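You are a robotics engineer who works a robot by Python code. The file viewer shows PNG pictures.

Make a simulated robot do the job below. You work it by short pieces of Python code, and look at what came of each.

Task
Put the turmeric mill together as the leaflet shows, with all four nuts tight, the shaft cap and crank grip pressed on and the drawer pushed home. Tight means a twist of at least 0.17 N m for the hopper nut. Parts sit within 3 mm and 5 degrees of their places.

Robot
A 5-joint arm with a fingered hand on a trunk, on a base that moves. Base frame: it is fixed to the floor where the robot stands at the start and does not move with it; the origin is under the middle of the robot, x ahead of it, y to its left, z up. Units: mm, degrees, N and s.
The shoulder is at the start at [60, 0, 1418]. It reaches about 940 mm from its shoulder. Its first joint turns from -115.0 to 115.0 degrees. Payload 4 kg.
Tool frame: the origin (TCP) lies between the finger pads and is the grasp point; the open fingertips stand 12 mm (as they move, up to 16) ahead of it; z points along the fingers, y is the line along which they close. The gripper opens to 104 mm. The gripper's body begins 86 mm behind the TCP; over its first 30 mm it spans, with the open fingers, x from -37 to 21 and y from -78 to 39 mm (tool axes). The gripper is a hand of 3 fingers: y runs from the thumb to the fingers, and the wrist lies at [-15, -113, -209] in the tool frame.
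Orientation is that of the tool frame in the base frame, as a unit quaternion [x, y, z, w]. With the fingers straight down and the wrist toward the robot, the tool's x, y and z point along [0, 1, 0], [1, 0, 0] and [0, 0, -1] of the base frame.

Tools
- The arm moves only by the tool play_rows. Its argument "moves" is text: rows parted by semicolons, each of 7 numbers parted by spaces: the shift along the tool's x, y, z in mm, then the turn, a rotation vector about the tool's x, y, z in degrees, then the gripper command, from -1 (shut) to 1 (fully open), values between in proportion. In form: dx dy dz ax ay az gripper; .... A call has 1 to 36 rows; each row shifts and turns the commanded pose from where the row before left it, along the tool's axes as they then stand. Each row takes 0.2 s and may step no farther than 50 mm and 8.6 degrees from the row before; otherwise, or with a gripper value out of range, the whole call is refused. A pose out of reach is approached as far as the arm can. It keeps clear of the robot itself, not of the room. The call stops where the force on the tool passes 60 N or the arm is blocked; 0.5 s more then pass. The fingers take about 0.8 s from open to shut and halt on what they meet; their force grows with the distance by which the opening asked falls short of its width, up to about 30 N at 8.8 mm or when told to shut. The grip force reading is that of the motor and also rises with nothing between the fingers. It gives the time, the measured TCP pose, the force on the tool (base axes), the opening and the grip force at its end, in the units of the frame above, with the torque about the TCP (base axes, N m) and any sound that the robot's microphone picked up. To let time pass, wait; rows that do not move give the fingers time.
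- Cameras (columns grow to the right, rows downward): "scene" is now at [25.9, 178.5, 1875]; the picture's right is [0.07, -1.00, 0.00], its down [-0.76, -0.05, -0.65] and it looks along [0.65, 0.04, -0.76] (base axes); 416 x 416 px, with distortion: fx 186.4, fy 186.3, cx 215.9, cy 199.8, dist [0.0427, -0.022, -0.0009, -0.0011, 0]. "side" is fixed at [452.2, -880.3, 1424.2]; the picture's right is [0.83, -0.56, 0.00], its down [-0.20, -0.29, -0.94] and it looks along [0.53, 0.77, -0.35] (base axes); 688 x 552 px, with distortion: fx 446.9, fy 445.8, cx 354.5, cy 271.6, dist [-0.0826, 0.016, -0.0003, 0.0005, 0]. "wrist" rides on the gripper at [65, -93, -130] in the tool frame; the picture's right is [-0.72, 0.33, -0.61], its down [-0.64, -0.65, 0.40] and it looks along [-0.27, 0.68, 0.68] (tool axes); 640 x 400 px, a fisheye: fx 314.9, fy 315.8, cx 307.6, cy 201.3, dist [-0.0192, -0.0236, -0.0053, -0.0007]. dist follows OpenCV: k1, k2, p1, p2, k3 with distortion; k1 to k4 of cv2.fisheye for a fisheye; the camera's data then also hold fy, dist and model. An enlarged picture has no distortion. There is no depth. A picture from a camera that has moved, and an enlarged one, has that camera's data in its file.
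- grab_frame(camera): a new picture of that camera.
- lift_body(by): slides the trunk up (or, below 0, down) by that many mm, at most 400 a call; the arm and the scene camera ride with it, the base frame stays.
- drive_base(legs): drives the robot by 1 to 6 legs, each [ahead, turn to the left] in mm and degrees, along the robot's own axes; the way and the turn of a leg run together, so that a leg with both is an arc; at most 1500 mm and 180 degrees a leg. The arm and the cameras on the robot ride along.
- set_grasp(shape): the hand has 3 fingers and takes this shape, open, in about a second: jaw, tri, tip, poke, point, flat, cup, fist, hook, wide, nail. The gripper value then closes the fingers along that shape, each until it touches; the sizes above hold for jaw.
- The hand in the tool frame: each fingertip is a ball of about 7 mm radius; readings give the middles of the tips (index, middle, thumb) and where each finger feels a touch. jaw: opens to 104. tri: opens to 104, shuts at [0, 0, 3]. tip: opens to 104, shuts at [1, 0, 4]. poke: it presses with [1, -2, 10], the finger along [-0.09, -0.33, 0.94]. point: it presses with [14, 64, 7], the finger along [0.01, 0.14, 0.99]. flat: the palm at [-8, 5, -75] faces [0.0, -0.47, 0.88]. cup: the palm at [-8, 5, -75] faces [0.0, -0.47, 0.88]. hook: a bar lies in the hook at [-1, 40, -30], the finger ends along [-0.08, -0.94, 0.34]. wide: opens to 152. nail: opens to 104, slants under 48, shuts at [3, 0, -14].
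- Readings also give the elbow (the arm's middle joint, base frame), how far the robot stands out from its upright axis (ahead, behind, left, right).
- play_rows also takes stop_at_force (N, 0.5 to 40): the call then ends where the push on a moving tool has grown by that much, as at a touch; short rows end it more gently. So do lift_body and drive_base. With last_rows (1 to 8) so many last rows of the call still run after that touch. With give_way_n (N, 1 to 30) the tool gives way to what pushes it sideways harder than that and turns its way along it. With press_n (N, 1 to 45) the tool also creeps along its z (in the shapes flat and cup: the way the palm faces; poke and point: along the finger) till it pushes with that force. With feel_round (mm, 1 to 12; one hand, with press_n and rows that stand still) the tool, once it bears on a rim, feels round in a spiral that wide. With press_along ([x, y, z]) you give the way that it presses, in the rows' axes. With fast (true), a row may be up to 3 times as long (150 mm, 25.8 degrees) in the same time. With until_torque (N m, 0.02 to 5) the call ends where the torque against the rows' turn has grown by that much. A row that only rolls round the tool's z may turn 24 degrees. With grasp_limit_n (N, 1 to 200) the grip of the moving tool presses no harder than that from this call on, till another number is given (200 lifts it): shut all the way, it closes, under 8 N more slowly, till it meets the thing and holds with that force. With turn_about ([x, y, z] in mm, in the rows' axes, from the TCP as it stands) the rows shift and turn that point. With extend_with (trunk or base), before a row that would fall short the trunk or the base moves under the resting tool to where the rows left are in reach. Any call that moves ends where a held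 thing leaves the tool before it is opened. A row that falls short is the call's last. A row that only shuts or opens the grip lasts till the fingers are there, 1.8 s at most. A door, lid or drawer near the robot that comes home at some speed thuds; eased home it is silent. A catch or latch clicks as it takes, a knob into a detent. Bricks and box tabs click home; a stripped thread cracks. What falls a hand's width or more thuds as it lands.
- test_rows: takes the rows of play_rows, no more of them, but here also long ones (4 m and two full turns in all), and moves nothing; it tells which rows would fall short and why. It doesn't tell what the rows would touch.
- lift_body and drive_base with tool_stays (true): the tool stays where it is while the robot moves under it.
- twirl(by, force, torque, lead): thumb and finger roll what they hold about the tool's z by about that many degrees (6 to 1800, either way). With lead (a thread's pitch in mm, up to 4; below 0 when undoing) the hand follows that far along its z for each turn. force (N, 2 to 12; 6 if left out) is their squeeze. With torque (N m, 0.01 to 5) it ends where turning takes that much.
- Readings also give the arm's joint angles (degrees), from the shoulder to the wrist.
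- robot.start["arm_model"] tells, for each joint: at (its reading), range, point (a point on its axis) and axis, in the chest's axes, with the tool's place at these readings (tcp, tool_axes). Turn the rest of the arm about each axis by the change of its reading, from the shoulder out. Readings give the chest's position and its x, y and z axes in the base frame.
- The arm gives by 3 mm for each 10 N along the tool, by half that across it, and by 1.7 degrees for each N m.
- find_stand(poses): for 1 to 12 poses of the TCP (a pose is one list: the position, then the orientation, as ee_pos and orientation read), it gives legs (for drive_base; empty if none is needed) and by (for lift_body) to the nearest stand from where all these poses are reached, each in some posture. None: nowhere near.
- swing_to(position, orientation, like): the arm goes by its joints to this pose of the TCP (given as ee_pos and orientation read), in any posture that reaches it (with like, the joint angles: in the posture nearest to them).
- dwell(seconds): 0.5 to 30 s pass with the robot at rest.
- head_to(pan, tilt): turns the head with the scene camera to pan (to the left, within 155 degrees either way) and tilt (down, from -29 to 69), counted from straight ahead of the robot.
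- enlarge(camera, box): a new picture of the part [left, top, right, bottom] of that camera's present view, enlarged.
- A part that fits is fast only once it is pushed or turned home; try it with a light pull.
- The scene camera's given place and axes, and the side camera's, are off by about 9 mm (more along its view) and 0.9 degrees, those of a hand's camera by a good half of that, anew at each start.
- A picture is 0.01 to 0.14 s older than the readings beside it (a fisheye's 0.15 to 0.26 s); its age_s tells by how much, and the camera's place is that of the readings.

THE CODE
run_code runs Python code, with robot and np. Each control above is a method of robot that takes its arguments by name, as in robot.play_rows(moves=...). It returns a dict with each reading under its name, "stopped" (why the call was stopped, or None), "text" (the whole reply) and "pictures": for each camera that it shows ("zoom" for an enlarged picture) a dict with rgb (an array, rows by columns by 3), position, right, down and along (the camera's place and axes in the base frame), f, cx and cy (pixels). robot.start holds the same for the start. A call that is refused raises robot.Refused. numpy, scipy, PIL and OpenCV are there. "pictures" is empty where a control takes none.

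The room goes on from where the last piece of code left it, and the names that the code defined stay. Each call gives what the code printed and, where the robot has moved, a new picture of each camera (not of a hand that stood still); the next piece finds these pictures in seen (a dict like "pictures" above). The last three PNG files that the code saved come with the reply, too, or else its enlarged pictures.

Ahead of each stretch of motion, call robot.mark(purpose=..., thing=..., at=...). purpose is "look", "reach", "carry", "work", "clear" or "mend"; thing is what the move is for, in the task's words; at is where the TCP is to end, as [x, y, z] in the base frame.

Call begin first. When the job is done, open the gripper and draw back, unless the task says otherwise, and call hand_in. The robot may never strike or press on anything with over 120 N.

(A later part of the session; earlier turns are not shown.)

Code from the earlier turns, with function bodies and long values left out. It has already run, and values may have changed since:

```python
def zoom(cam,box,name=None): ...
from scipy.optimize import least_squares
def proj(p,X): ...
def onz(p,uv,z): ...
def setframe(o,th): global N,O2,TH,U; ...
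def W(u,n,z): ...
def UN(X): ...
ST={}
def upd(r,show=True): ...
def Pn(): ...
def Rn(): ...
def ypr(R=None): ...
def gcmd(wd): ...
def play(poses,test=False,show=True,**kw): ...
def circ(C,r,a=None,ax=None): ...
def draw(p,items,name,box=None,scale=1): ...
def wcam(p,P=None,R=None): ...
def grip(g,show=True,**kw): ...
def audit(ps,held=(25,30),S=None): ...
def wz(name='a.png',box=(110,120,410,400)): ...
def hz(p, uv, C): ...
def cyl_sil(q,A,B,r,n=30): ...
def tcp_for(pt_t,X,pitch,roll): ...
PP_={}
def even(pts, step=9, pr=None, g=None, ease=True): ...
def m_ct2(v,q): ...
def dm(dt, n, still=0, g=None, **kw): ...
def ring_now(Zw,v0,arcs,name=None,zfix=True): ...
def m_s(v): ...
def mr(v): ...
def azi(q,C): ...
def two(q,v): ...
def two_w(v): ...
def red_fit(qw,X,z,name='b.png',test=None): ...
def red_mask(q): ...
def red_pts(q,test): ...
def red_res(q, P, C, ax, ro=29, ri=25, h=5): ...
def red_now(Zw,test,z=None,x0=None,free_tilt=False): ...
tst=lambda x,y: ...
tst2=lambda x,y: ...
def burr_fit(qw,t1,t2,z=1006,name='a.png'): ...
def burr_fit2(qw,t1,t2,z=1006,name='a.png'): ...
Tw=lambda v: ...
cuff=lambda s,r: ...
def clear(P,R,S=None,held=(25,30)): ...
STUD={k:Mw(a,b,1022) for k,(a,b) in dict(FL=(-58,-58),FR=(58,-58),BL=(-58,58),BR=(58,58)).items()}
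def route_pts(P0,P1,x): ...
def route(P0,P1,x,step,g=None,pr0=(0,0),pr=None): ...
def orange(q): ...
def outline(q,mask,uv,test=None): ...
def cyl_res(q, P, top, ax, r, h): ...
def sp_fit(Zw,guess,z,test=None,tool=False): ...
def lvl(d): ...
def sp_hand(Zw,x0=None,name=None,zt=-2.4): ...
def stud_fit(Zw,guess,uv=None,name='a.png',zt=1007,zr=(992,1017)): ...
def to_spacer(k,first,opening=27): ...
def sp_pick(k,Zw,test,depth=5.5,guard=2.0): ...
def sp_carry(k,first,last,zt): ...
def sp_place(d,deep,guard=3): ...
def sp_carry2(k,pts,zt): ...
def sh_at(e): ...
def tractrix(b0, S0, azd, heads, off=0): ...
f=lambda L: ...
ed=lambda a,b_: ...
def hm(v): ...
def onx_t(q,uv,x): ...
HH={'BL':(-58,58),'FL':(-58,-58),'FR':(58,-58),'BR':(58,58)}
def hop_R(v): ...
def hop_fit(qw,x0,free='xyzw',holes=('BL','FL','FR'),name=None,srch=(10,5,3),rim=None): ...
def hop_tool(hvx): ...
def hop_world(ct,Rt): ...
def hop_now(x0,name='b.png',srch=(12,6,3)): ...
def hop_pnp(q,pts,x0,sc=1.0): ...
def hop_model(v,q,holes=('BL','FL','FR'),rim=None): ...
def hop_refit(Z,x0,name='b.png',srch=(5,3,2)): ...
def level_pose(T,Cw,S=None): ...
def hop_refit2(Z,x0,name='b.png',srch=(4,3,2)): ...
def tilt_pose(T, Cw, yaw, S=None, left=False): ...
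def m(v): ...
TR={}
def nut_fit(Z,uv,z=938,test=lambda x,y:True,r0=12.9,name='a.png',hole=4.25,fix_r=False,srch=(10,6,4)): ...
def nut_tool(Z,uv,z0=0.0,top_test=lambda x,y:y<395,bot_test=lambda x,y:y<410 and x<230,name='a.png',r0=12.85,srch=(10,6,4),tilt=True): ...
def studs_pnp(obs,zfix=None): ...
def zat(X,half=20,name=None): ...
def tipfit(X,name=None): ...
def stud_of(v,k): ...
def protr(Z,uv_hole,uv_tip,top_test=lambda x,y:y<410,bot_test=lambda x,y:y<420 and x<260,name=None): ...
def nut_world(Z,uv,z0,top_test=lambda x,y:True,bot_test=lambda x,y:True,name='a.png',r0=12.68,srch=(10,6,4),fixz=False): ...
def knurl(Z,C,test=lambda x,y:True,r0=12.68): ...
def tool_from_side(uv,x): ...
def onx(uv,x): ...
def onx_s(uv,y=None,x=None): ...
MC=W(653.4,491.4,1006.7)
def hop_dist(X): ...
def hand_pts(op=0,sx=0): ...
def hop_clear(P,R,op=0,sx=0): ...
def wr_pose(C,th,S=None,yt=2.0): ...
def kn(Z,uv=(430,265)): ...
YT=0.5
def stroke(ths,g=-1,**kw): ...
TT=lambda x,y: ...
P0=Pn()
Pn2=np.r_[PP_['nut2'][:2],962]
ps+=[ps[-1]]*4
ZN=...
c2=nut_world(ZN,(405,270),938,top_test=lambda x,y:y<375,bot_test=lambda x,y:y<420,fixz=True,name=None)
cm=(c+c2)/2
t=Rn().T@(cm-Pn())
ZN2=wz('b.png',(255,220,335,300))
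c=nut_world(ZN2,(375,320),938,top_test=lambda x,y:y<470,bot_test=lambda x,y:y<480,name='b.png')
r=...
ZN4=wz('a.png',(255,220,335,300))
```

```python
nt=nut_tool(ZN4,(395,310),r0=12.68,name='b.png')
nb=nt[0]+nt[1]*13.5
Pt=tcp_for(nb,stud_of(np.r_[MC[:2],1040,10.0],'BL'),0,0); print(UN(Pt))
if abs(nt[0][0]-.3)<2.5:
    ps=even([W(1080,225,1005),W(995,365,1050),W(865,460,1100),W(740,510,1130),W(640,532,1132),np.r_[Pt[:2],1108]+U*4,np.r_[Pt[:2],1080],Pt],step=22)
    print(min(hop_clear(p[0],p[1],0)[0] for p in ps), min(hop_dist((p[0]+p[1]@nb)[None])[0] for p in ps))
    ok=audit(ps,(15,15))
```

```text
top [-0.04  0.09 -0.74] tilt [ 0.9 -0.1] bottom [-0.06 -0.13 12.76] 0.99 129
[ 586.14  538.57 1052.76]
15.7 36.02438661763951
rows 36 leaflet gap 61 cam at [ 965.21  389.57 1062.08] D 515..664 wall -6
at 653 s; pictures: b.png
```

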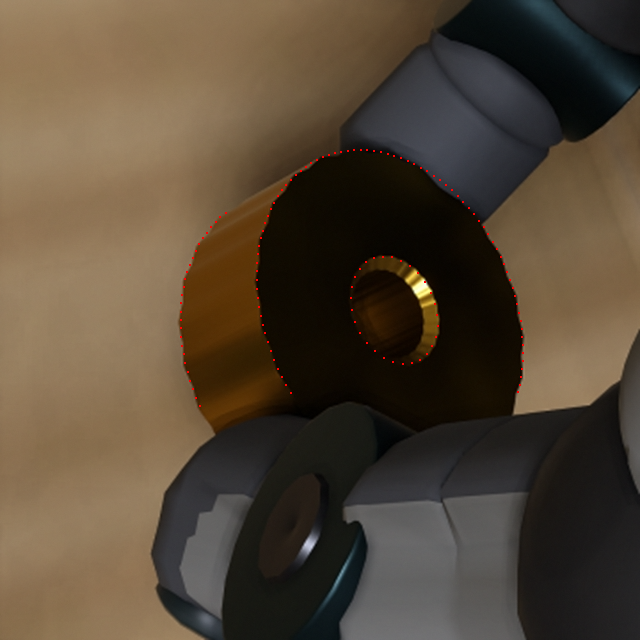

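```python
r=play(ps); print(r['fingertips'],r.get('touch'))
r=upd(robot.dwell(seconds=0.5))
W0=robot.grab_frame(camera='wrist')['pictures']['wrist']
nt=nut_tool(wz(None,(255,220,335,300)),(395,310),r0=12.68,name='b.png')
sp={k:stud_of(np.r_[MC[:2],1022.6,10.0],k) for k in HH}
ZA=wz('a.png',(245,250,290,295))
print({k:proj(wcam(W0),sp[k]).round() for k in sp})
```

```text
t661 P [1187.3   78.1 1055.1] UN [ 585.7  537.2 1055.1] ypr [44.21  0.17  0.32] F [ 0.4 -0.4 -1. ] w 20.7 g 5.3 stop None
[[0.9, 16.5, 3.4], [-9.3, -3.4, -58.2], [0.4, -19.3, 3.5]] [[-0.1, 11.6, 4.0], None, [1.4, -12.8, 3.0]]
t661 P [1187.4   78.2 1054.6] UN [ 585.69  537.34 1054.6 ] ypr [44.35  0.13  0.5 ] F [-0.1  0.1  0. ] w 20.7 g 5.5 stop None
top [ 0.14 -0.27 -1.2 ] tilt [ 1.3 -0. ] bottom [ 0.13 -0.59 12.29] 0.87 128
{'BL': array([275., 273.]), 'FL': array([221., 441.]), 'FR': array([361., 462.]), 'BR': array([386., 333.])}
at 661 s; pictures: scene, wrist, side, b.png, a.png
```

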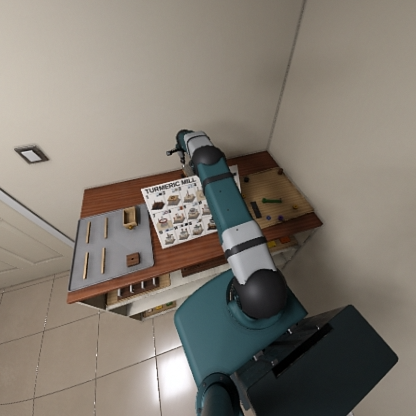

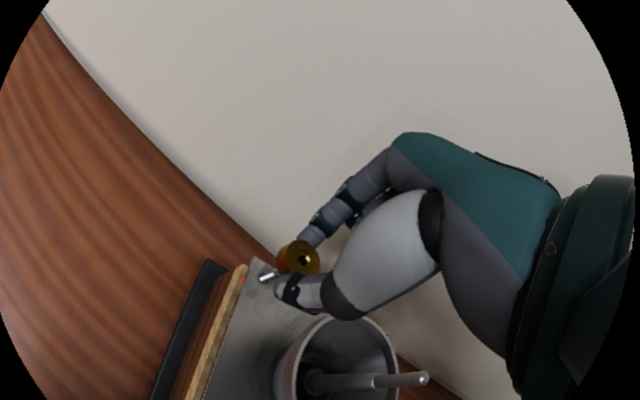

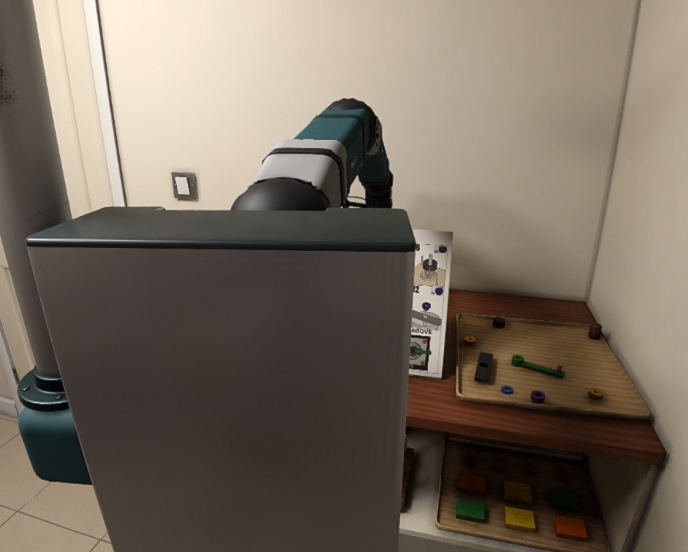

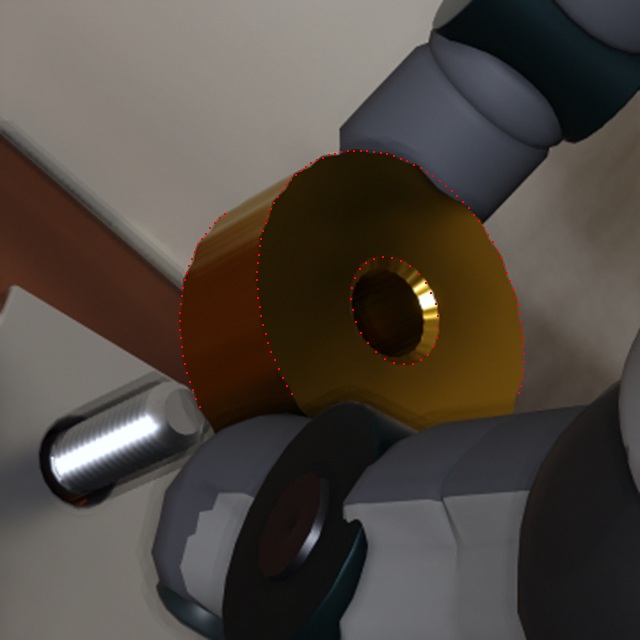

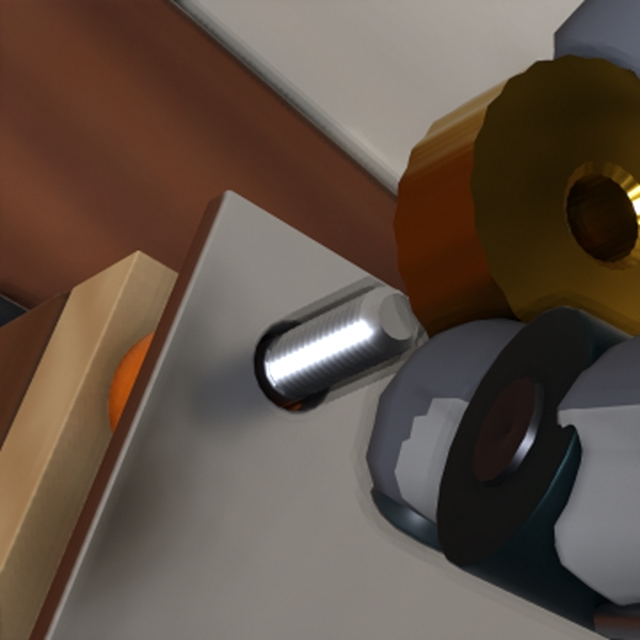

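```python
ZR=wz('a.png',(280,280,400,400)); ZS=wz('b.png',(404,358,444,398))
nbw=Pn()+Rn()@(nt[0]+nt[1]*13.5)
for z in (1021.5,1022.5,1023.5): X=onz(wcam(ZA),np.array([396,317.]),z); print(z,UN(X),lvl(X-nbw))
```

```text
1021.5 [ 587.54  539.99 1021.5 ] [-2.17  3.11 20.81]
1022.5 [ 587.16  539.36 1022.5 ] [-1.76  2.5  19.81]
1023.5 [ 586.77  538.73 1023.5 ] [-1.35  1.89 18.81]
at 661 s; pictures: a.png, b.png
```

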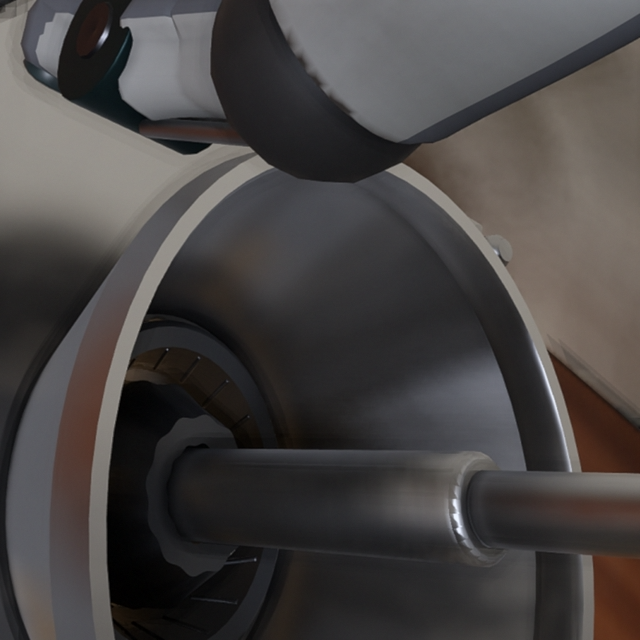

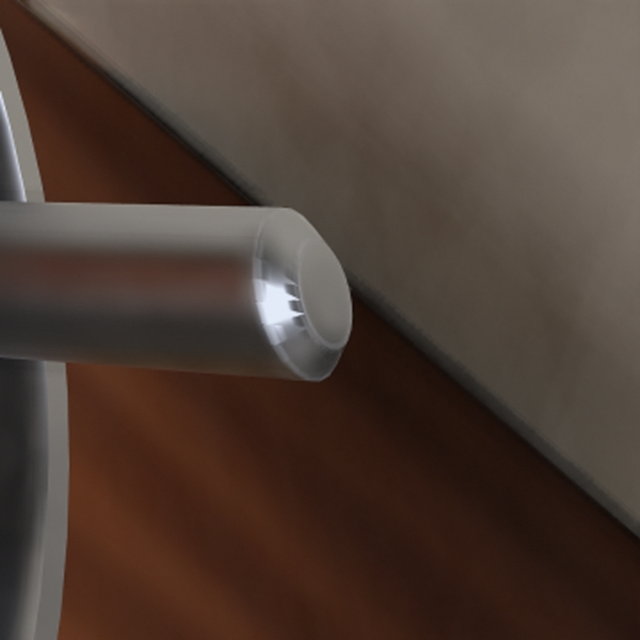

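```python
sp2,m2=studs_pnp([('BL',ZA,(396,317)),('BR',ZR,(502,247))])
d=lvl(sp2['BL']-nbw); print(d)
print('shaft top',UN(onz(wcam(ZS),np.array([325,293.]),m2[2]+79)),hz(wcam(ZS),np.array([325,293.]),m2[:3]))
if abs(m2[2]-1022.6)<2.5:
    r=dm((d[0],d[1],d[2]-2),4,still=4)
    ZA=wz('a.png',(250,225,330,305))
    nt=nut_tool(wz(None,(255,220,335,300)),(395,310),r0=12.68,name=None)
    nbw=Pn()+Rn()@(nt[0]+nt[1]*13.5); q=wcam(ZA); X=sp2['BL']
    draw(q,[np.vstack(cyl_sil(q,X-[0,0,16],X-[0,0,5],3,20)),circ(X-[0,0,16.5],3),circ(np.r_[nbw[:2],X[2]-16.5],3)],'b.png'); print(lvl(X-nbw))
```

```text
mill [ 654.25  492.14 1022.79] 10.02 [ 0.01  0.01 -0.01 -0.01 -0.05]
[-1.64  2.33 19.52]
shaft top [ 657.71  492.79 1101.79] (np.float64(1103.9), -0.8)
t663 P [1189.9   80.3 1038.2] UN [ 585.75  540.6  1038.2 ] ypr [44.15  0.06  0.25] F [ 0.3  0.6 -0.9] w 20.5 g 5.3 stop None
tips [[0.5, 15.8, 4.2], [-9.0, -2.6, -57.5], [0.4, -19.3, 3.5]] touch [[-1.1, 12.1, 3.4], None, [1.1, -13.5, 3.2]] None
top [ 0.09 -0.18 -1.08] tilt [ 1.3 -0. ] bottom [ 0.08 -0.48 12.41] 0.95 128
[-1.33 -1.02  3.  ]
at 663 s; pictures: scene, wrist, side, a.png, b.png
```

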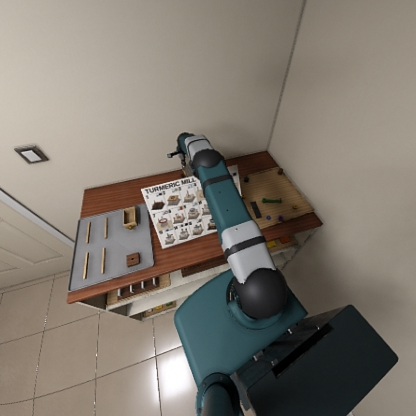

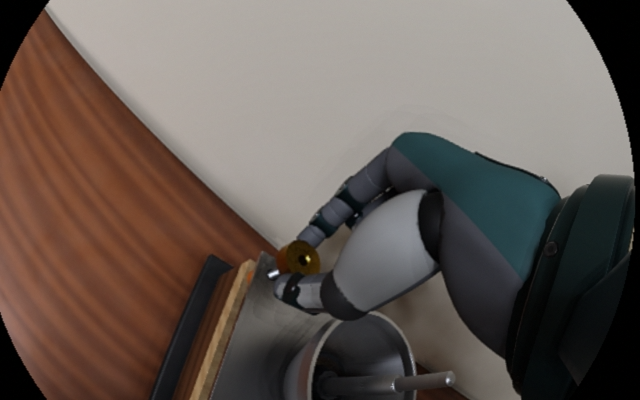

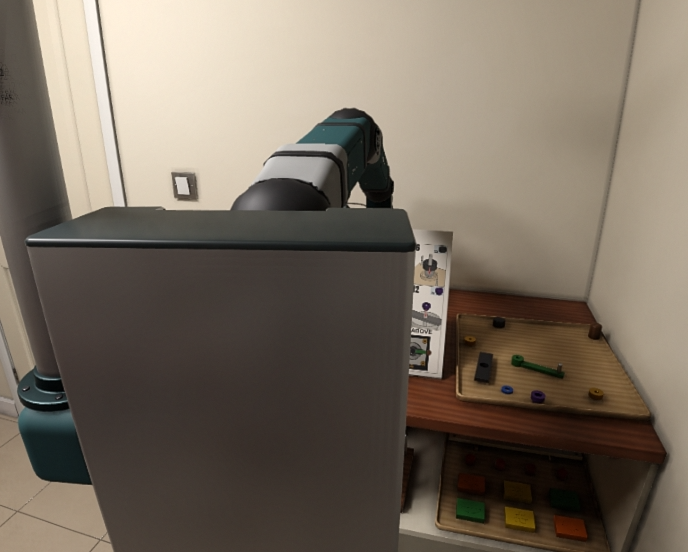

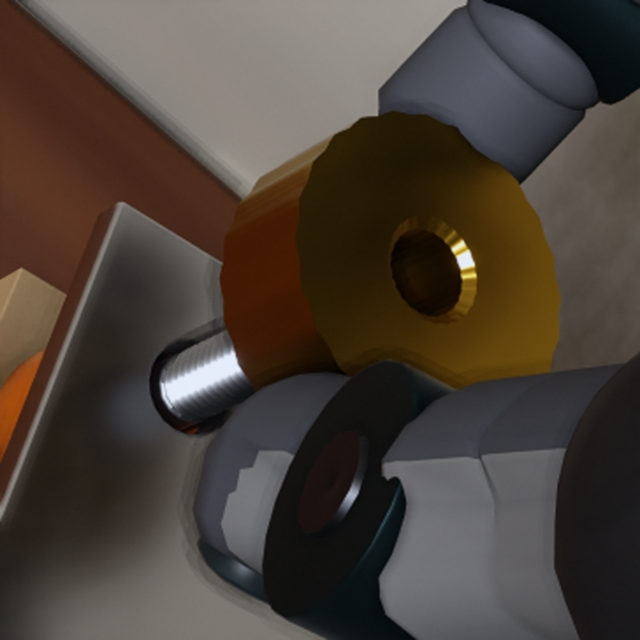

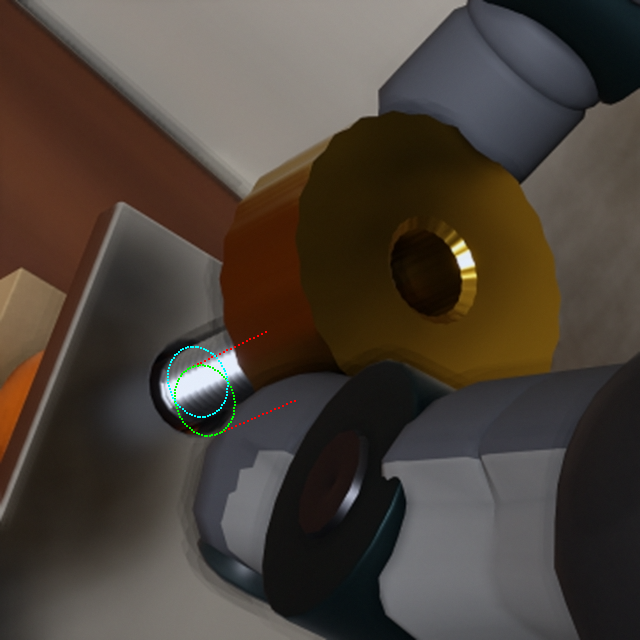

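```python
Pold,Rold=ZS['T']
# points fixed in the former picture
qS=wcam(ZS,Pold,Rold); Xs=onz(qS,np.array([325,293.]),1103.9)
ZS2=wz('a.png',(428,360,468,400))
qold=wcam(zoom('wrist',(245,250,290,295)),Pold,Rold); Xc=onz(qold,np.array([230,191.]),m2[2]-15.8)
print(UN(Xs),UN(Xc))
```

```text
[ 654.54  491.39 1103.9 ] [ 573.03  547.98 1006.99]
at 663 s; pictures: a.png
```

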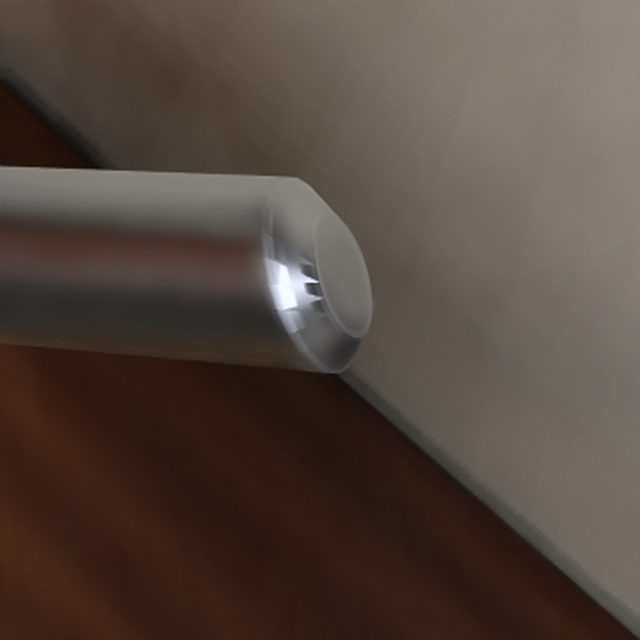

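```python
f=lambda e:np.r_[proj(wcam(ZS2),Xs+e)-[343,274],proj(wcam(ZA),Xc+e)-[121,203]]
so=least_squares(f,np.zeros(3)); print(lvl(so.x),so.fun.round(1)); d=lvl(sp2['BL']+so.x-nbw); print('stud from nut',d)
```

```text
[ 1.85  0.22 -0.62] [-1.   1.3  1.8 -2.4]
stud from nut [ 0.52 -0.8   2.38]
at 663 s; pictures: none, as the robot has not moved
```

```python
def put_nut(d,depth=20):
    R=Rn(); ex=R[:,0].copy(); ey=R[:,1].copy(); ex[2]=0; ey[2]=0
    ds=[ex*d[0]+ey*d[1]-np.array([0,0,.5])]+[np.array([0,0,-1.])]*5+[np.array([0,0,-1.6])]*5+[np.array([0,0,-1.])]*int(depth-13.5)+[np.zeros(3)]*2
    r=upd(robot.play_rows(moves='; '.join('%.3f %.3f %.3f 0 0 0 -1'%tuple(R.T@v) for v in ds),stop_at_force=2.0)); print(r['fingertips'],r.get('touch'),r.get('heard')); return r
r=put_nut(d,18.5)
ZA=wz('a.png',(250,225,330,305))
```

```text
t666 P [1189.    80.2 1021.7] UN [ 585.23  539.86 1021.7 ] ypr [44.3   0.06  0.25] F [ 0.5 -0.4 -1.3] w 21.0 g 5.9 stop stopped in row 14: the force on the tool changed by as much as was asked; the commanded pose now lies on the row's line, as far along as the tool got
[[0.5, 15.8, 4.2], [-7.6, -3.2, -57.5], [0.4, -19.3, 3.5]] [[-1.0, 11.6, 3.7], None, [0.4, -12.1, 2.4]] None
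at 666 s; pictures: scene, wrist, side, a.png
```

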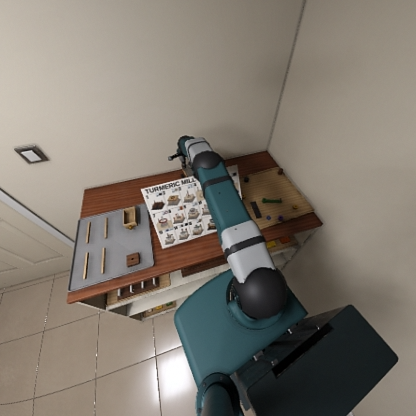

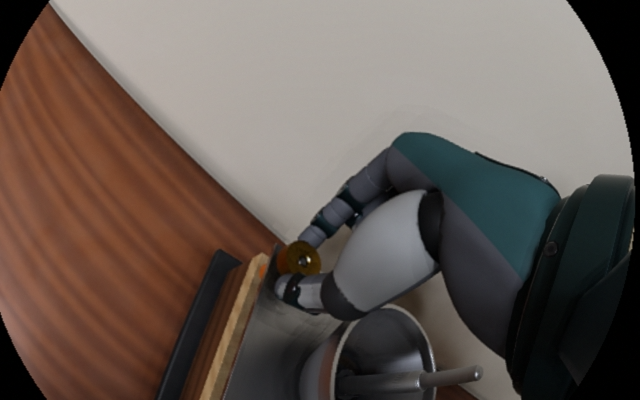

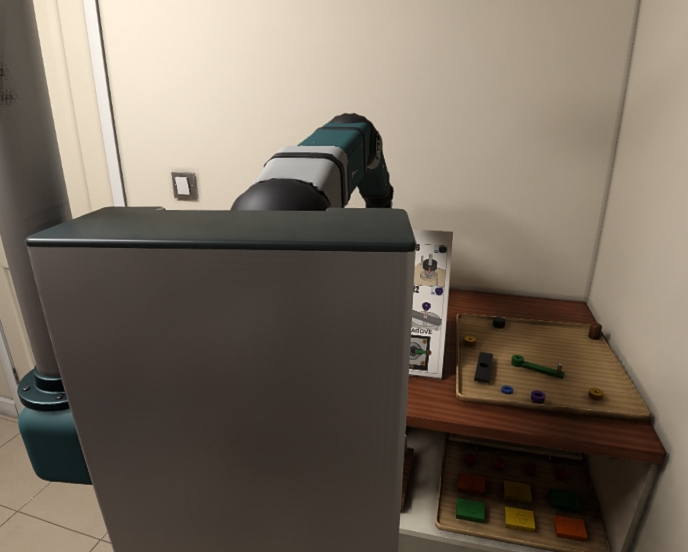

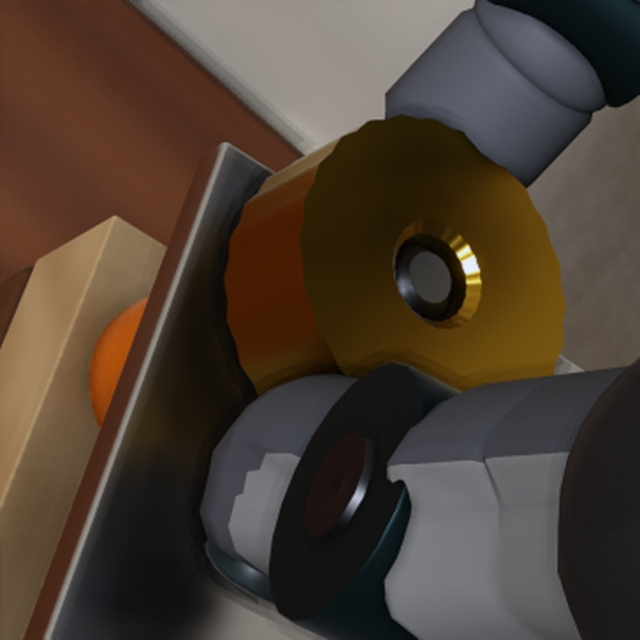

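```python
robot.mark(purpose='work',thing='brass nut',at=[float(a) for a in Pn()-[0,0,3]])
r=upd(robot.twirl(by=1000,force=8,lead=1.0)); print(r['text'][-120:],r['fingertips'],r.get('heard'),r['torque'])
ZA=wz('a.png',(250,225,330,305))
```

```text
t710 P [1189.8   78.4 1020.5] UN [ 587.11  539.28 1020.5 ] ypr [43.95  0.    0.  ] F [-1.2  0.8 -0.5] w 29.4 g 0.0 stop it turns too hard, or the strokes slip, at about 0.16 N m
tilt: [-30.0, 52.0]
fingers rolled: 839.0
strokes: 22
stopped: it turns too hard, or the strokes slip, at about 0.16 N m [[0.5, 21.5, 4.0], [-8.3, -3.6, -49.2], [-1.0, -23.9, 2.4]] None [0.01, 0.03, 0.01]
at 710 s; pictures: scene, wrist, side, a.png
```

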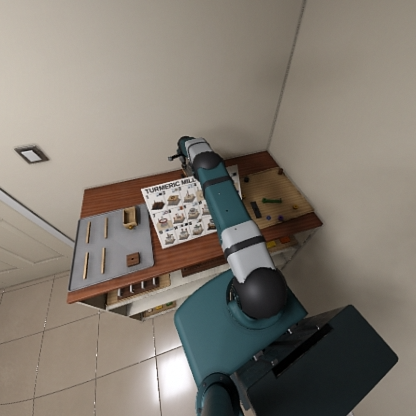

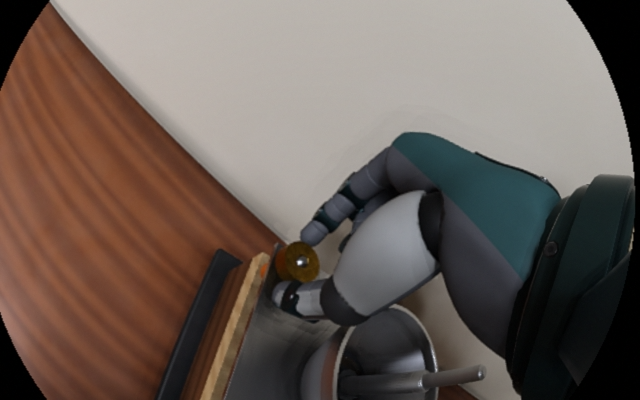

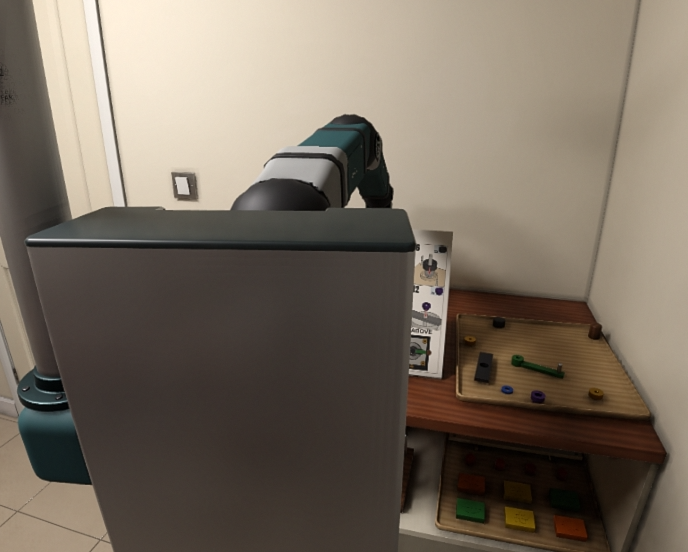

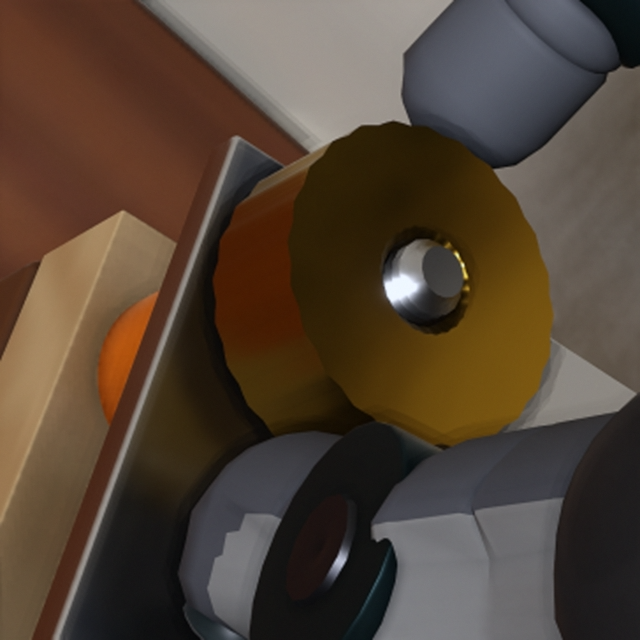

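```python
TT=lambda x,y:y<415 and not(400<x<520 and y<175)
c=kn(ZA,(430,280)); print('tip',hz(wcam(ZA),np.array([443,273.]),c))
r=upd(robot.twirl(by=45,force=12,lead=1.0)); print(r['text'][-120:],r['fingertips'],r.get('heard'),r['torque'])
ZA=wz('a.png',(250,225,330,305)); c=kn(ZA,(430,280))
```

```text
nut top [ 587.67  539.39 1019.56] 0.9 107 tool [-0.56  0.08  0.94]
knurl (24, np.float64(0.061)) phase -3.1
tip (np.float64(1021.8), -0.1)
t719 P [1189.4   77.9 1020.6] UN [ 587.23  538.65 1020.6 ] ypr [43.87  0.15 -0.1 ] F [-0.4  0.8  0.5] w 26.2 g 0.1 stop None
983, 0.0], [-0.7983, 0.6023, -0.0001], [0.0, 0.0001, 1.0]]
head pan, tilt: [-30.0, 52.0]
fingers rolled: 44.0
strokes: 3 [[8.1, 19.3, 4.3], [-8.3, -3.6, -49.2], [-8.6, -20.7, 3.9]] None [0.05, -0.01, 0.02]
nut top [ 587.53  539.13 1019.89] 0.92 107 tool [-0.33  0.46  0.71]
knurl (24, np.float64(0.06)) phase -3.4
at 719 s; pictures: scene, wrist, side, a.png
```

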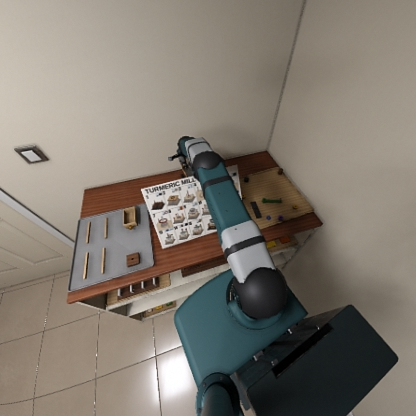

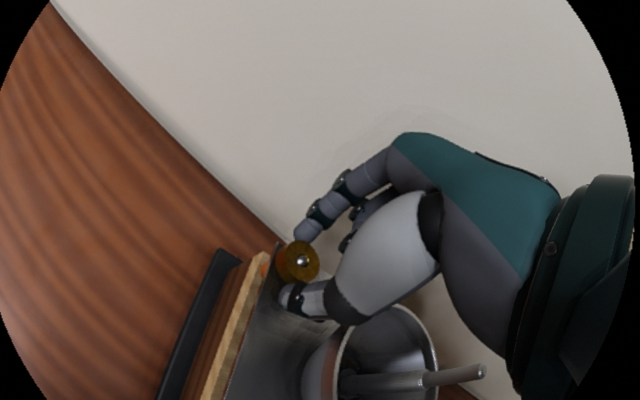

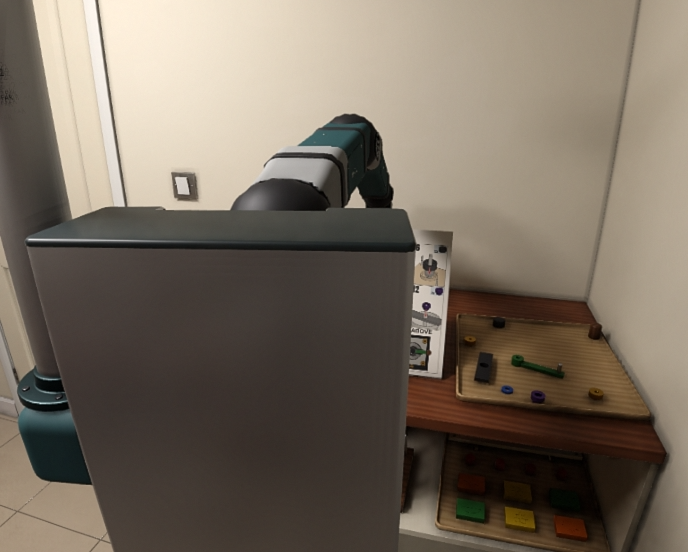

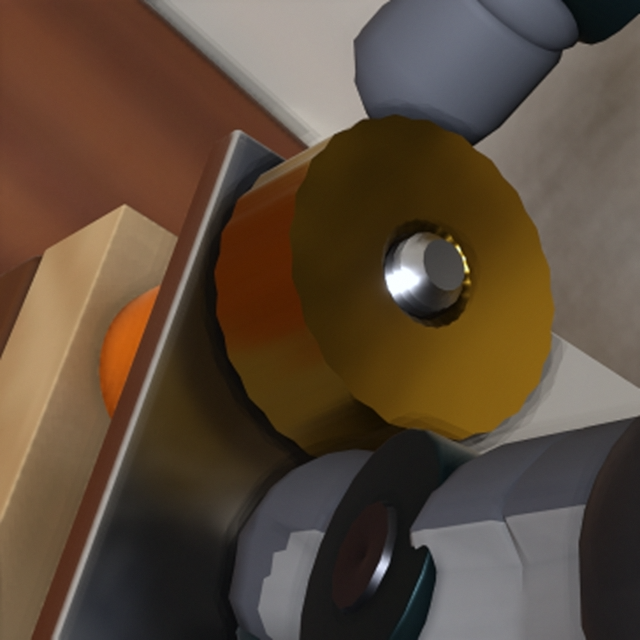

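```python
CG=np.r_[c[:2],c[2]-3.9]; GP=np.array([0.3,-0.3,3.2]); go=gcmd(33)
print([(t,hop_clear(*wr_pose(CG,t,yt=YT),4)) for t in (-12,-6,0,6,12,14)])
r=stroke([-1,-3,-6,-9,-11,-12,-12,-12,-12],g=go)
TT=lambda x,y:y<415 and not(400<x<520 and y<160)
ZA=wz('a.png',(250,225,330,305)); c=kn(ZA,(425,275)); print((Rn().T@(c-[0,0,3.8]-Pn())).round(2))
```

```text
[(-12, (4.9, 'thumb')), (-6, (6.4, 'thumb')), (0, (7.5, 'thumb')), (6, (8.4, 'thumb')), (12, (7.5, 'middle')), (14, (6.0, 'middle'))]
t721 P [1190.3   79.8 1019.1] UN [ 586.39  540.58 1019.1 ] ypr [ 45.12   2.21 -19.34] F [-0.7  0.2  0.7] w 33.6 g 0.0 stop None
torque [0.0, -0.01, 0.01] mean F [0.01, -0.12, -0.14] tips [[0.2, 23.5, 3.6], [-8.6, -4.2, -48.1], [0.2, -24.3, 3.2]] touch None None lean -12.1
nut top [ 586.65  540.53 1019.81] 0.85 115 tool [-0.38 -0.12 -0.65]
knurl (24, np.float64(0.06)) phase -3.5
[ 0.42 -0.16  3.07]
at 721 s; pictures: scene, wrist, side, a.png
```

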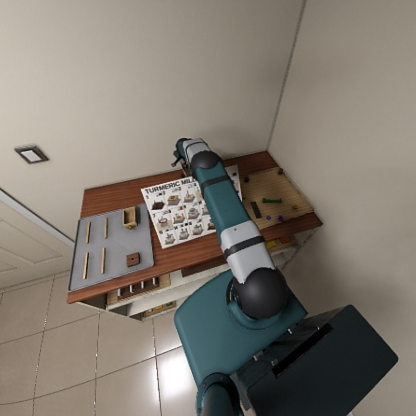

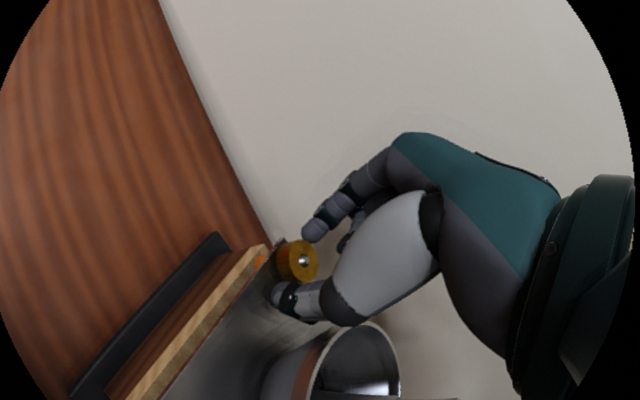

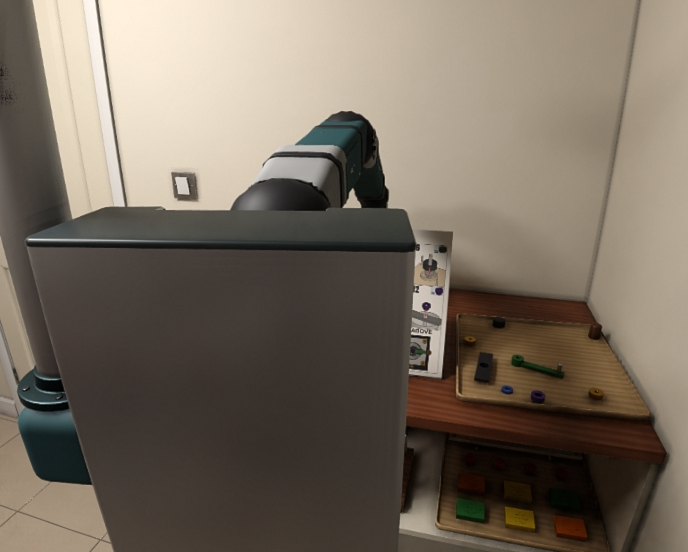

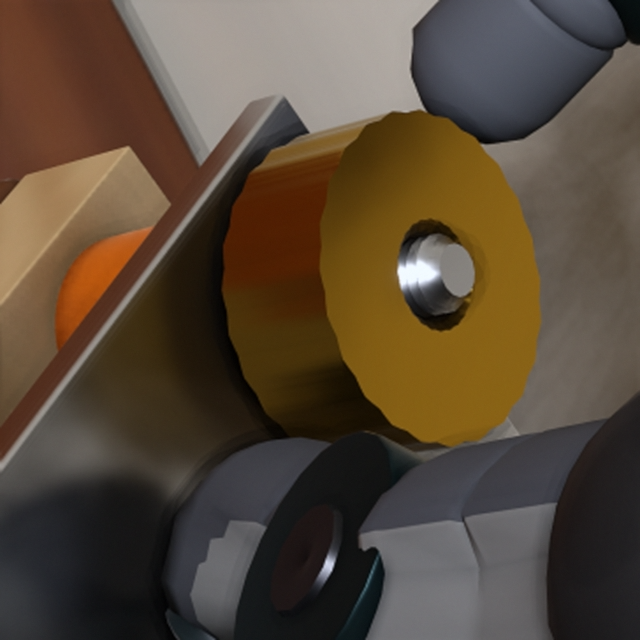

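```python
r=grip(-1,grasp_limit_n=30); t0=r['torque']; print(t0)
CG=Pn()+Rn()@GP
r=stroke([-11,-9,-7,-5,-3,-1,1,3,5,7,9,11,12],until_torque=0.22); print(r['stopped'])
ZA=wz('a.png',(250,225,330,305))
```

```text
t722 P [1190.1   79.4 1019.4] UN [ 586.56  540.16 1019.4 ] ypr [ 45.03   2.11 -19.43] F [-3.  -3.4  9.4] w 19.5 g 21.9 stop None
tips [[0.2, 16.5, 3.9], [-8.9, -2.9, -47.1], [-0.3, -16.6, 3.1]] touch None
[-0.01, -0.19, -0.05]
t725 P [1191.    88.3 1019.8] UN [ 580.44  546.69 1019.8 ] ypr [44.46  0.88  1.42] F [ 4.   9.8 -1.8] w 5.0 g 29.8 stop stopped in row 8: the held thing left the tool; the commanded pose is now the measured one
torque [0.02, -0.01, -0.02] mean F None tips [[1.9, 1.8, 1.7], [-8.5, -2.2, -59.3], [12.2, 7.6, -6.3]] touch [[3.6, 3.3, -1.5], None, None] None lean 0.9
stopped in row 8: the held thing left the tool; the commanded pose is now the measured one
at 725 s; pictures: scene, wrist, side, a.png
```

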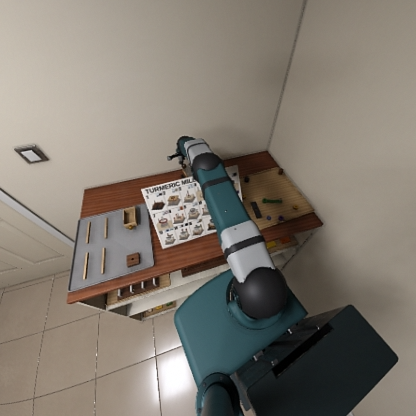

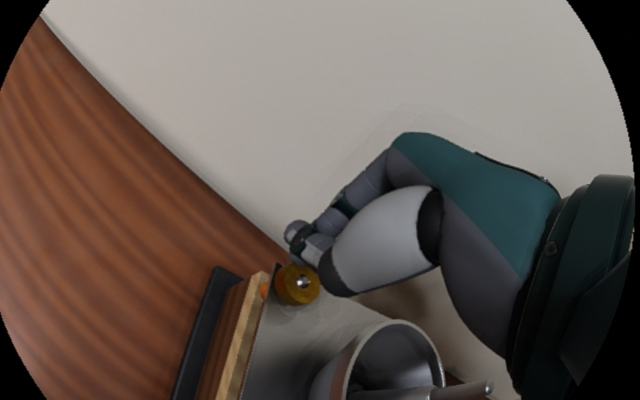

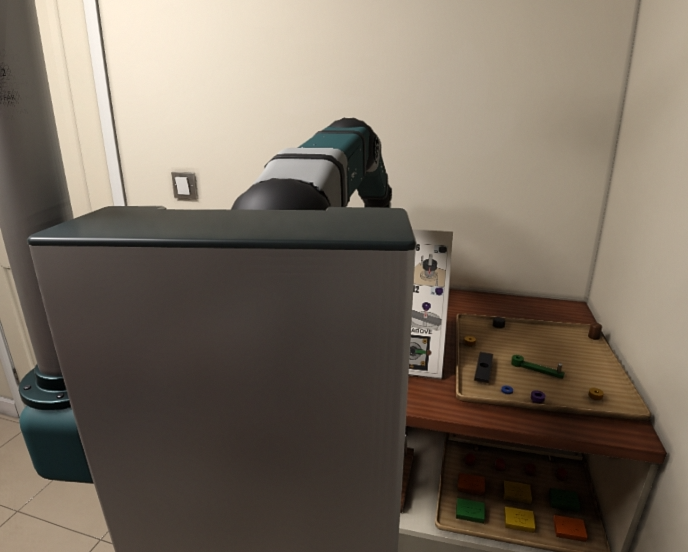

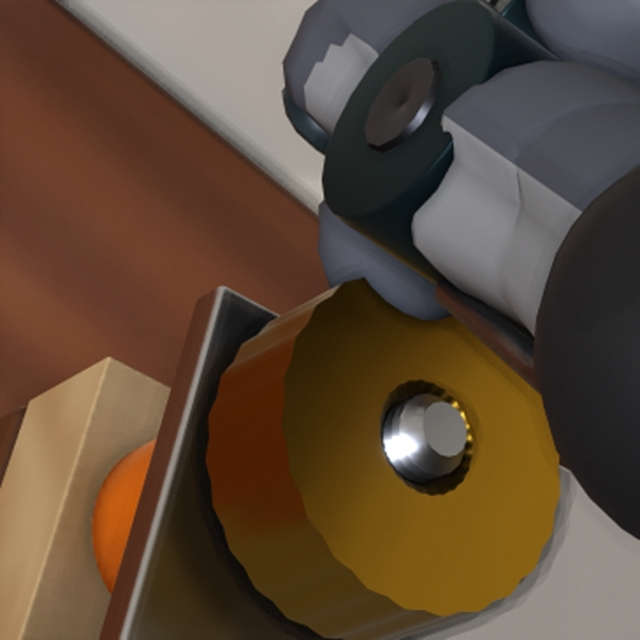

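```python
robot.mark(purpose='mend',thing='brass nut',at=[float(a) for a in Pn()+[0,0,20]])
R=Rn(); ds=[(0,0,0),(0,0,0),(0,0,4),(0,0,7),(0,0,9)]
mv='; '.join('%.3f %.3f %.3f 0 0 0 -1'%tuple(R.T@np.array(d,float)) for d in ds)
r=upd(robot.play_rows(moves=mv,grasp_limit_n=2.5)); print(r['fingertips'],r.get('touch'))
ZA=wz('a.png',(230,200,370,340))
```

```text
t726 P [1189.8   84.4 1039.9] UN [ 582.59  543.22 1039.9 ] ypr [44.3   0.78  1.35] F [ 0.4 -0.7  0.8] w 0.1 g 3.4 stop None
[[0.9, 4.8, 4.1], [-9.5, -4.2, -50.1], [1.0, -6.2, 2.0]] None
at 727 s; pictures: scene, wrist, side, a.png
```

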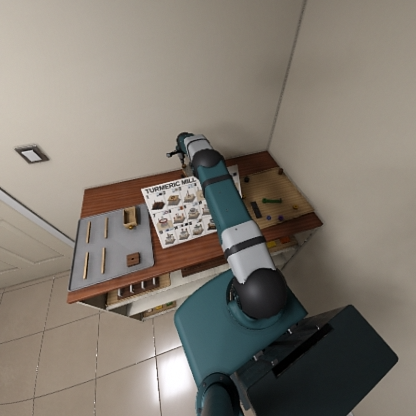

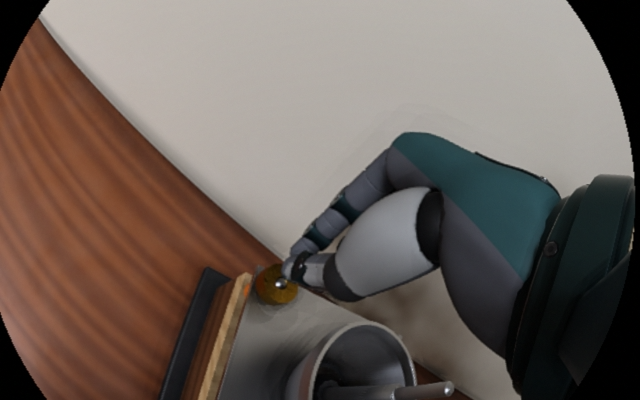

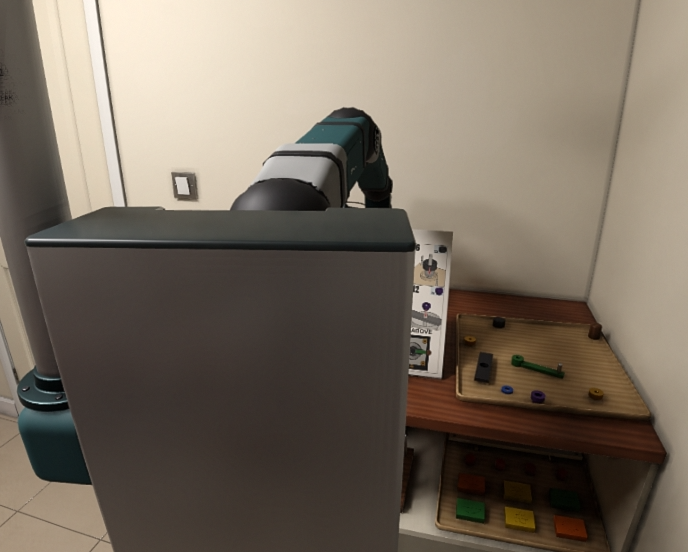

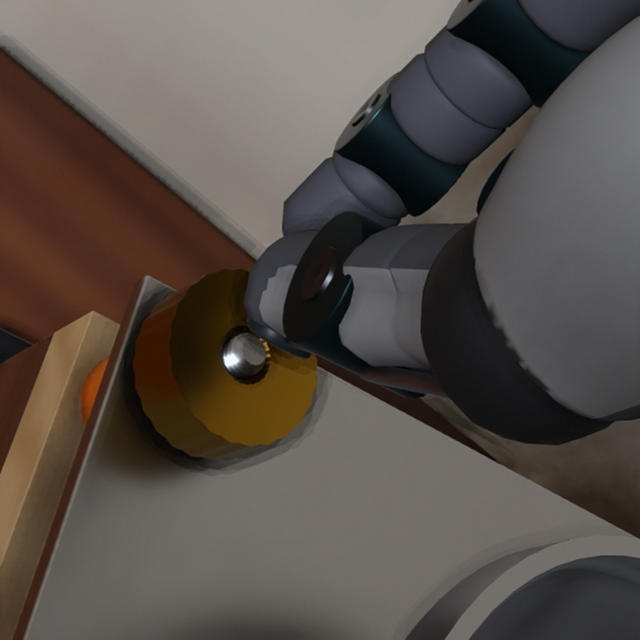

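```python
ZA=wz('a.png',(240,248,312,320))
q=wcam(ZA); uv=proj(q,W(586.9,539.6,1019.7)); print(uv)
TT=lambda x,y:not(x>uv[0]-15 and y<uv[1]+15)
c=nut_world(ZA,uv,1019.7,top_test=TT,bot_test=lambda x,y:True,name='b.png',srch=(20,12,6,4)); k=knurl(ZA,c,TT); print(k[:2],'phase %.1f'%(np.degrees(np.angle(k[3][24]))/24))
```

```text
[416.19 255.88]
nut top [ 586.84  539.67 1018.67] 1.23 25 tool [-4.42 -3.99 21.11]
(17, np.float64(0.118)) phase 3.2
at 727 s; pictures: a.png, b.png
```

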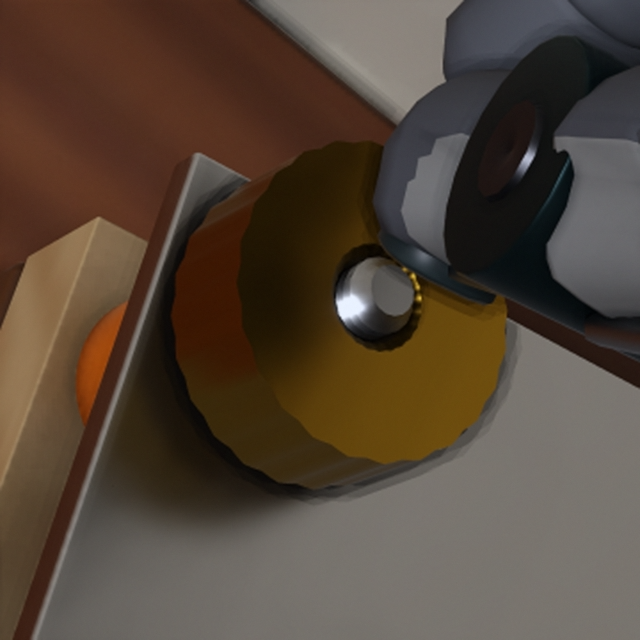

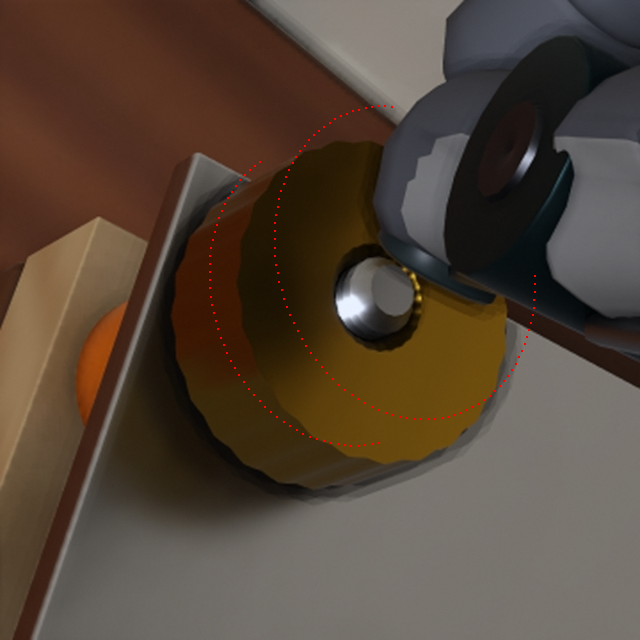

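```python
r=upd(robot.dwell(seconds=0.5))
ZA=wz('a.png',(240,248,312,320)); uv=np.array([379,297.])
TT=lambda x,y:not(x>uv[0]-15 and y<uv[1]+25)
c=nut_world(ZA,uv,1019.7,top_test=TT,bot_test=lambda x,y:True,name='b.png'); k=knurl(ZA,c,TT); print(k[:2],'phase %.1f'%(np.degrees(np.angle(k[3][24]))/24))
ZS3=wz('a.png',(425,360,465,400)); ZF=wz('c.png',(150,250,300,400))
```

```text
t727 P [1189.8   84.7 1039.9] UN [ 582.36  543.42 1039.9 ] ypr [44.3   0.78  1.35] F [-0.7 -0.2  0.1] w 0.1 g 2.8 stop None
nut top [ 586.41  535.3  1018.53] 0.86 141 tool [-4.04 -8.55 21.2 ]
(24, np.float64(0.055)) phase 1.5
at 727 s; pictures: scene, wrist, side, b.png, a.png, c.png
```

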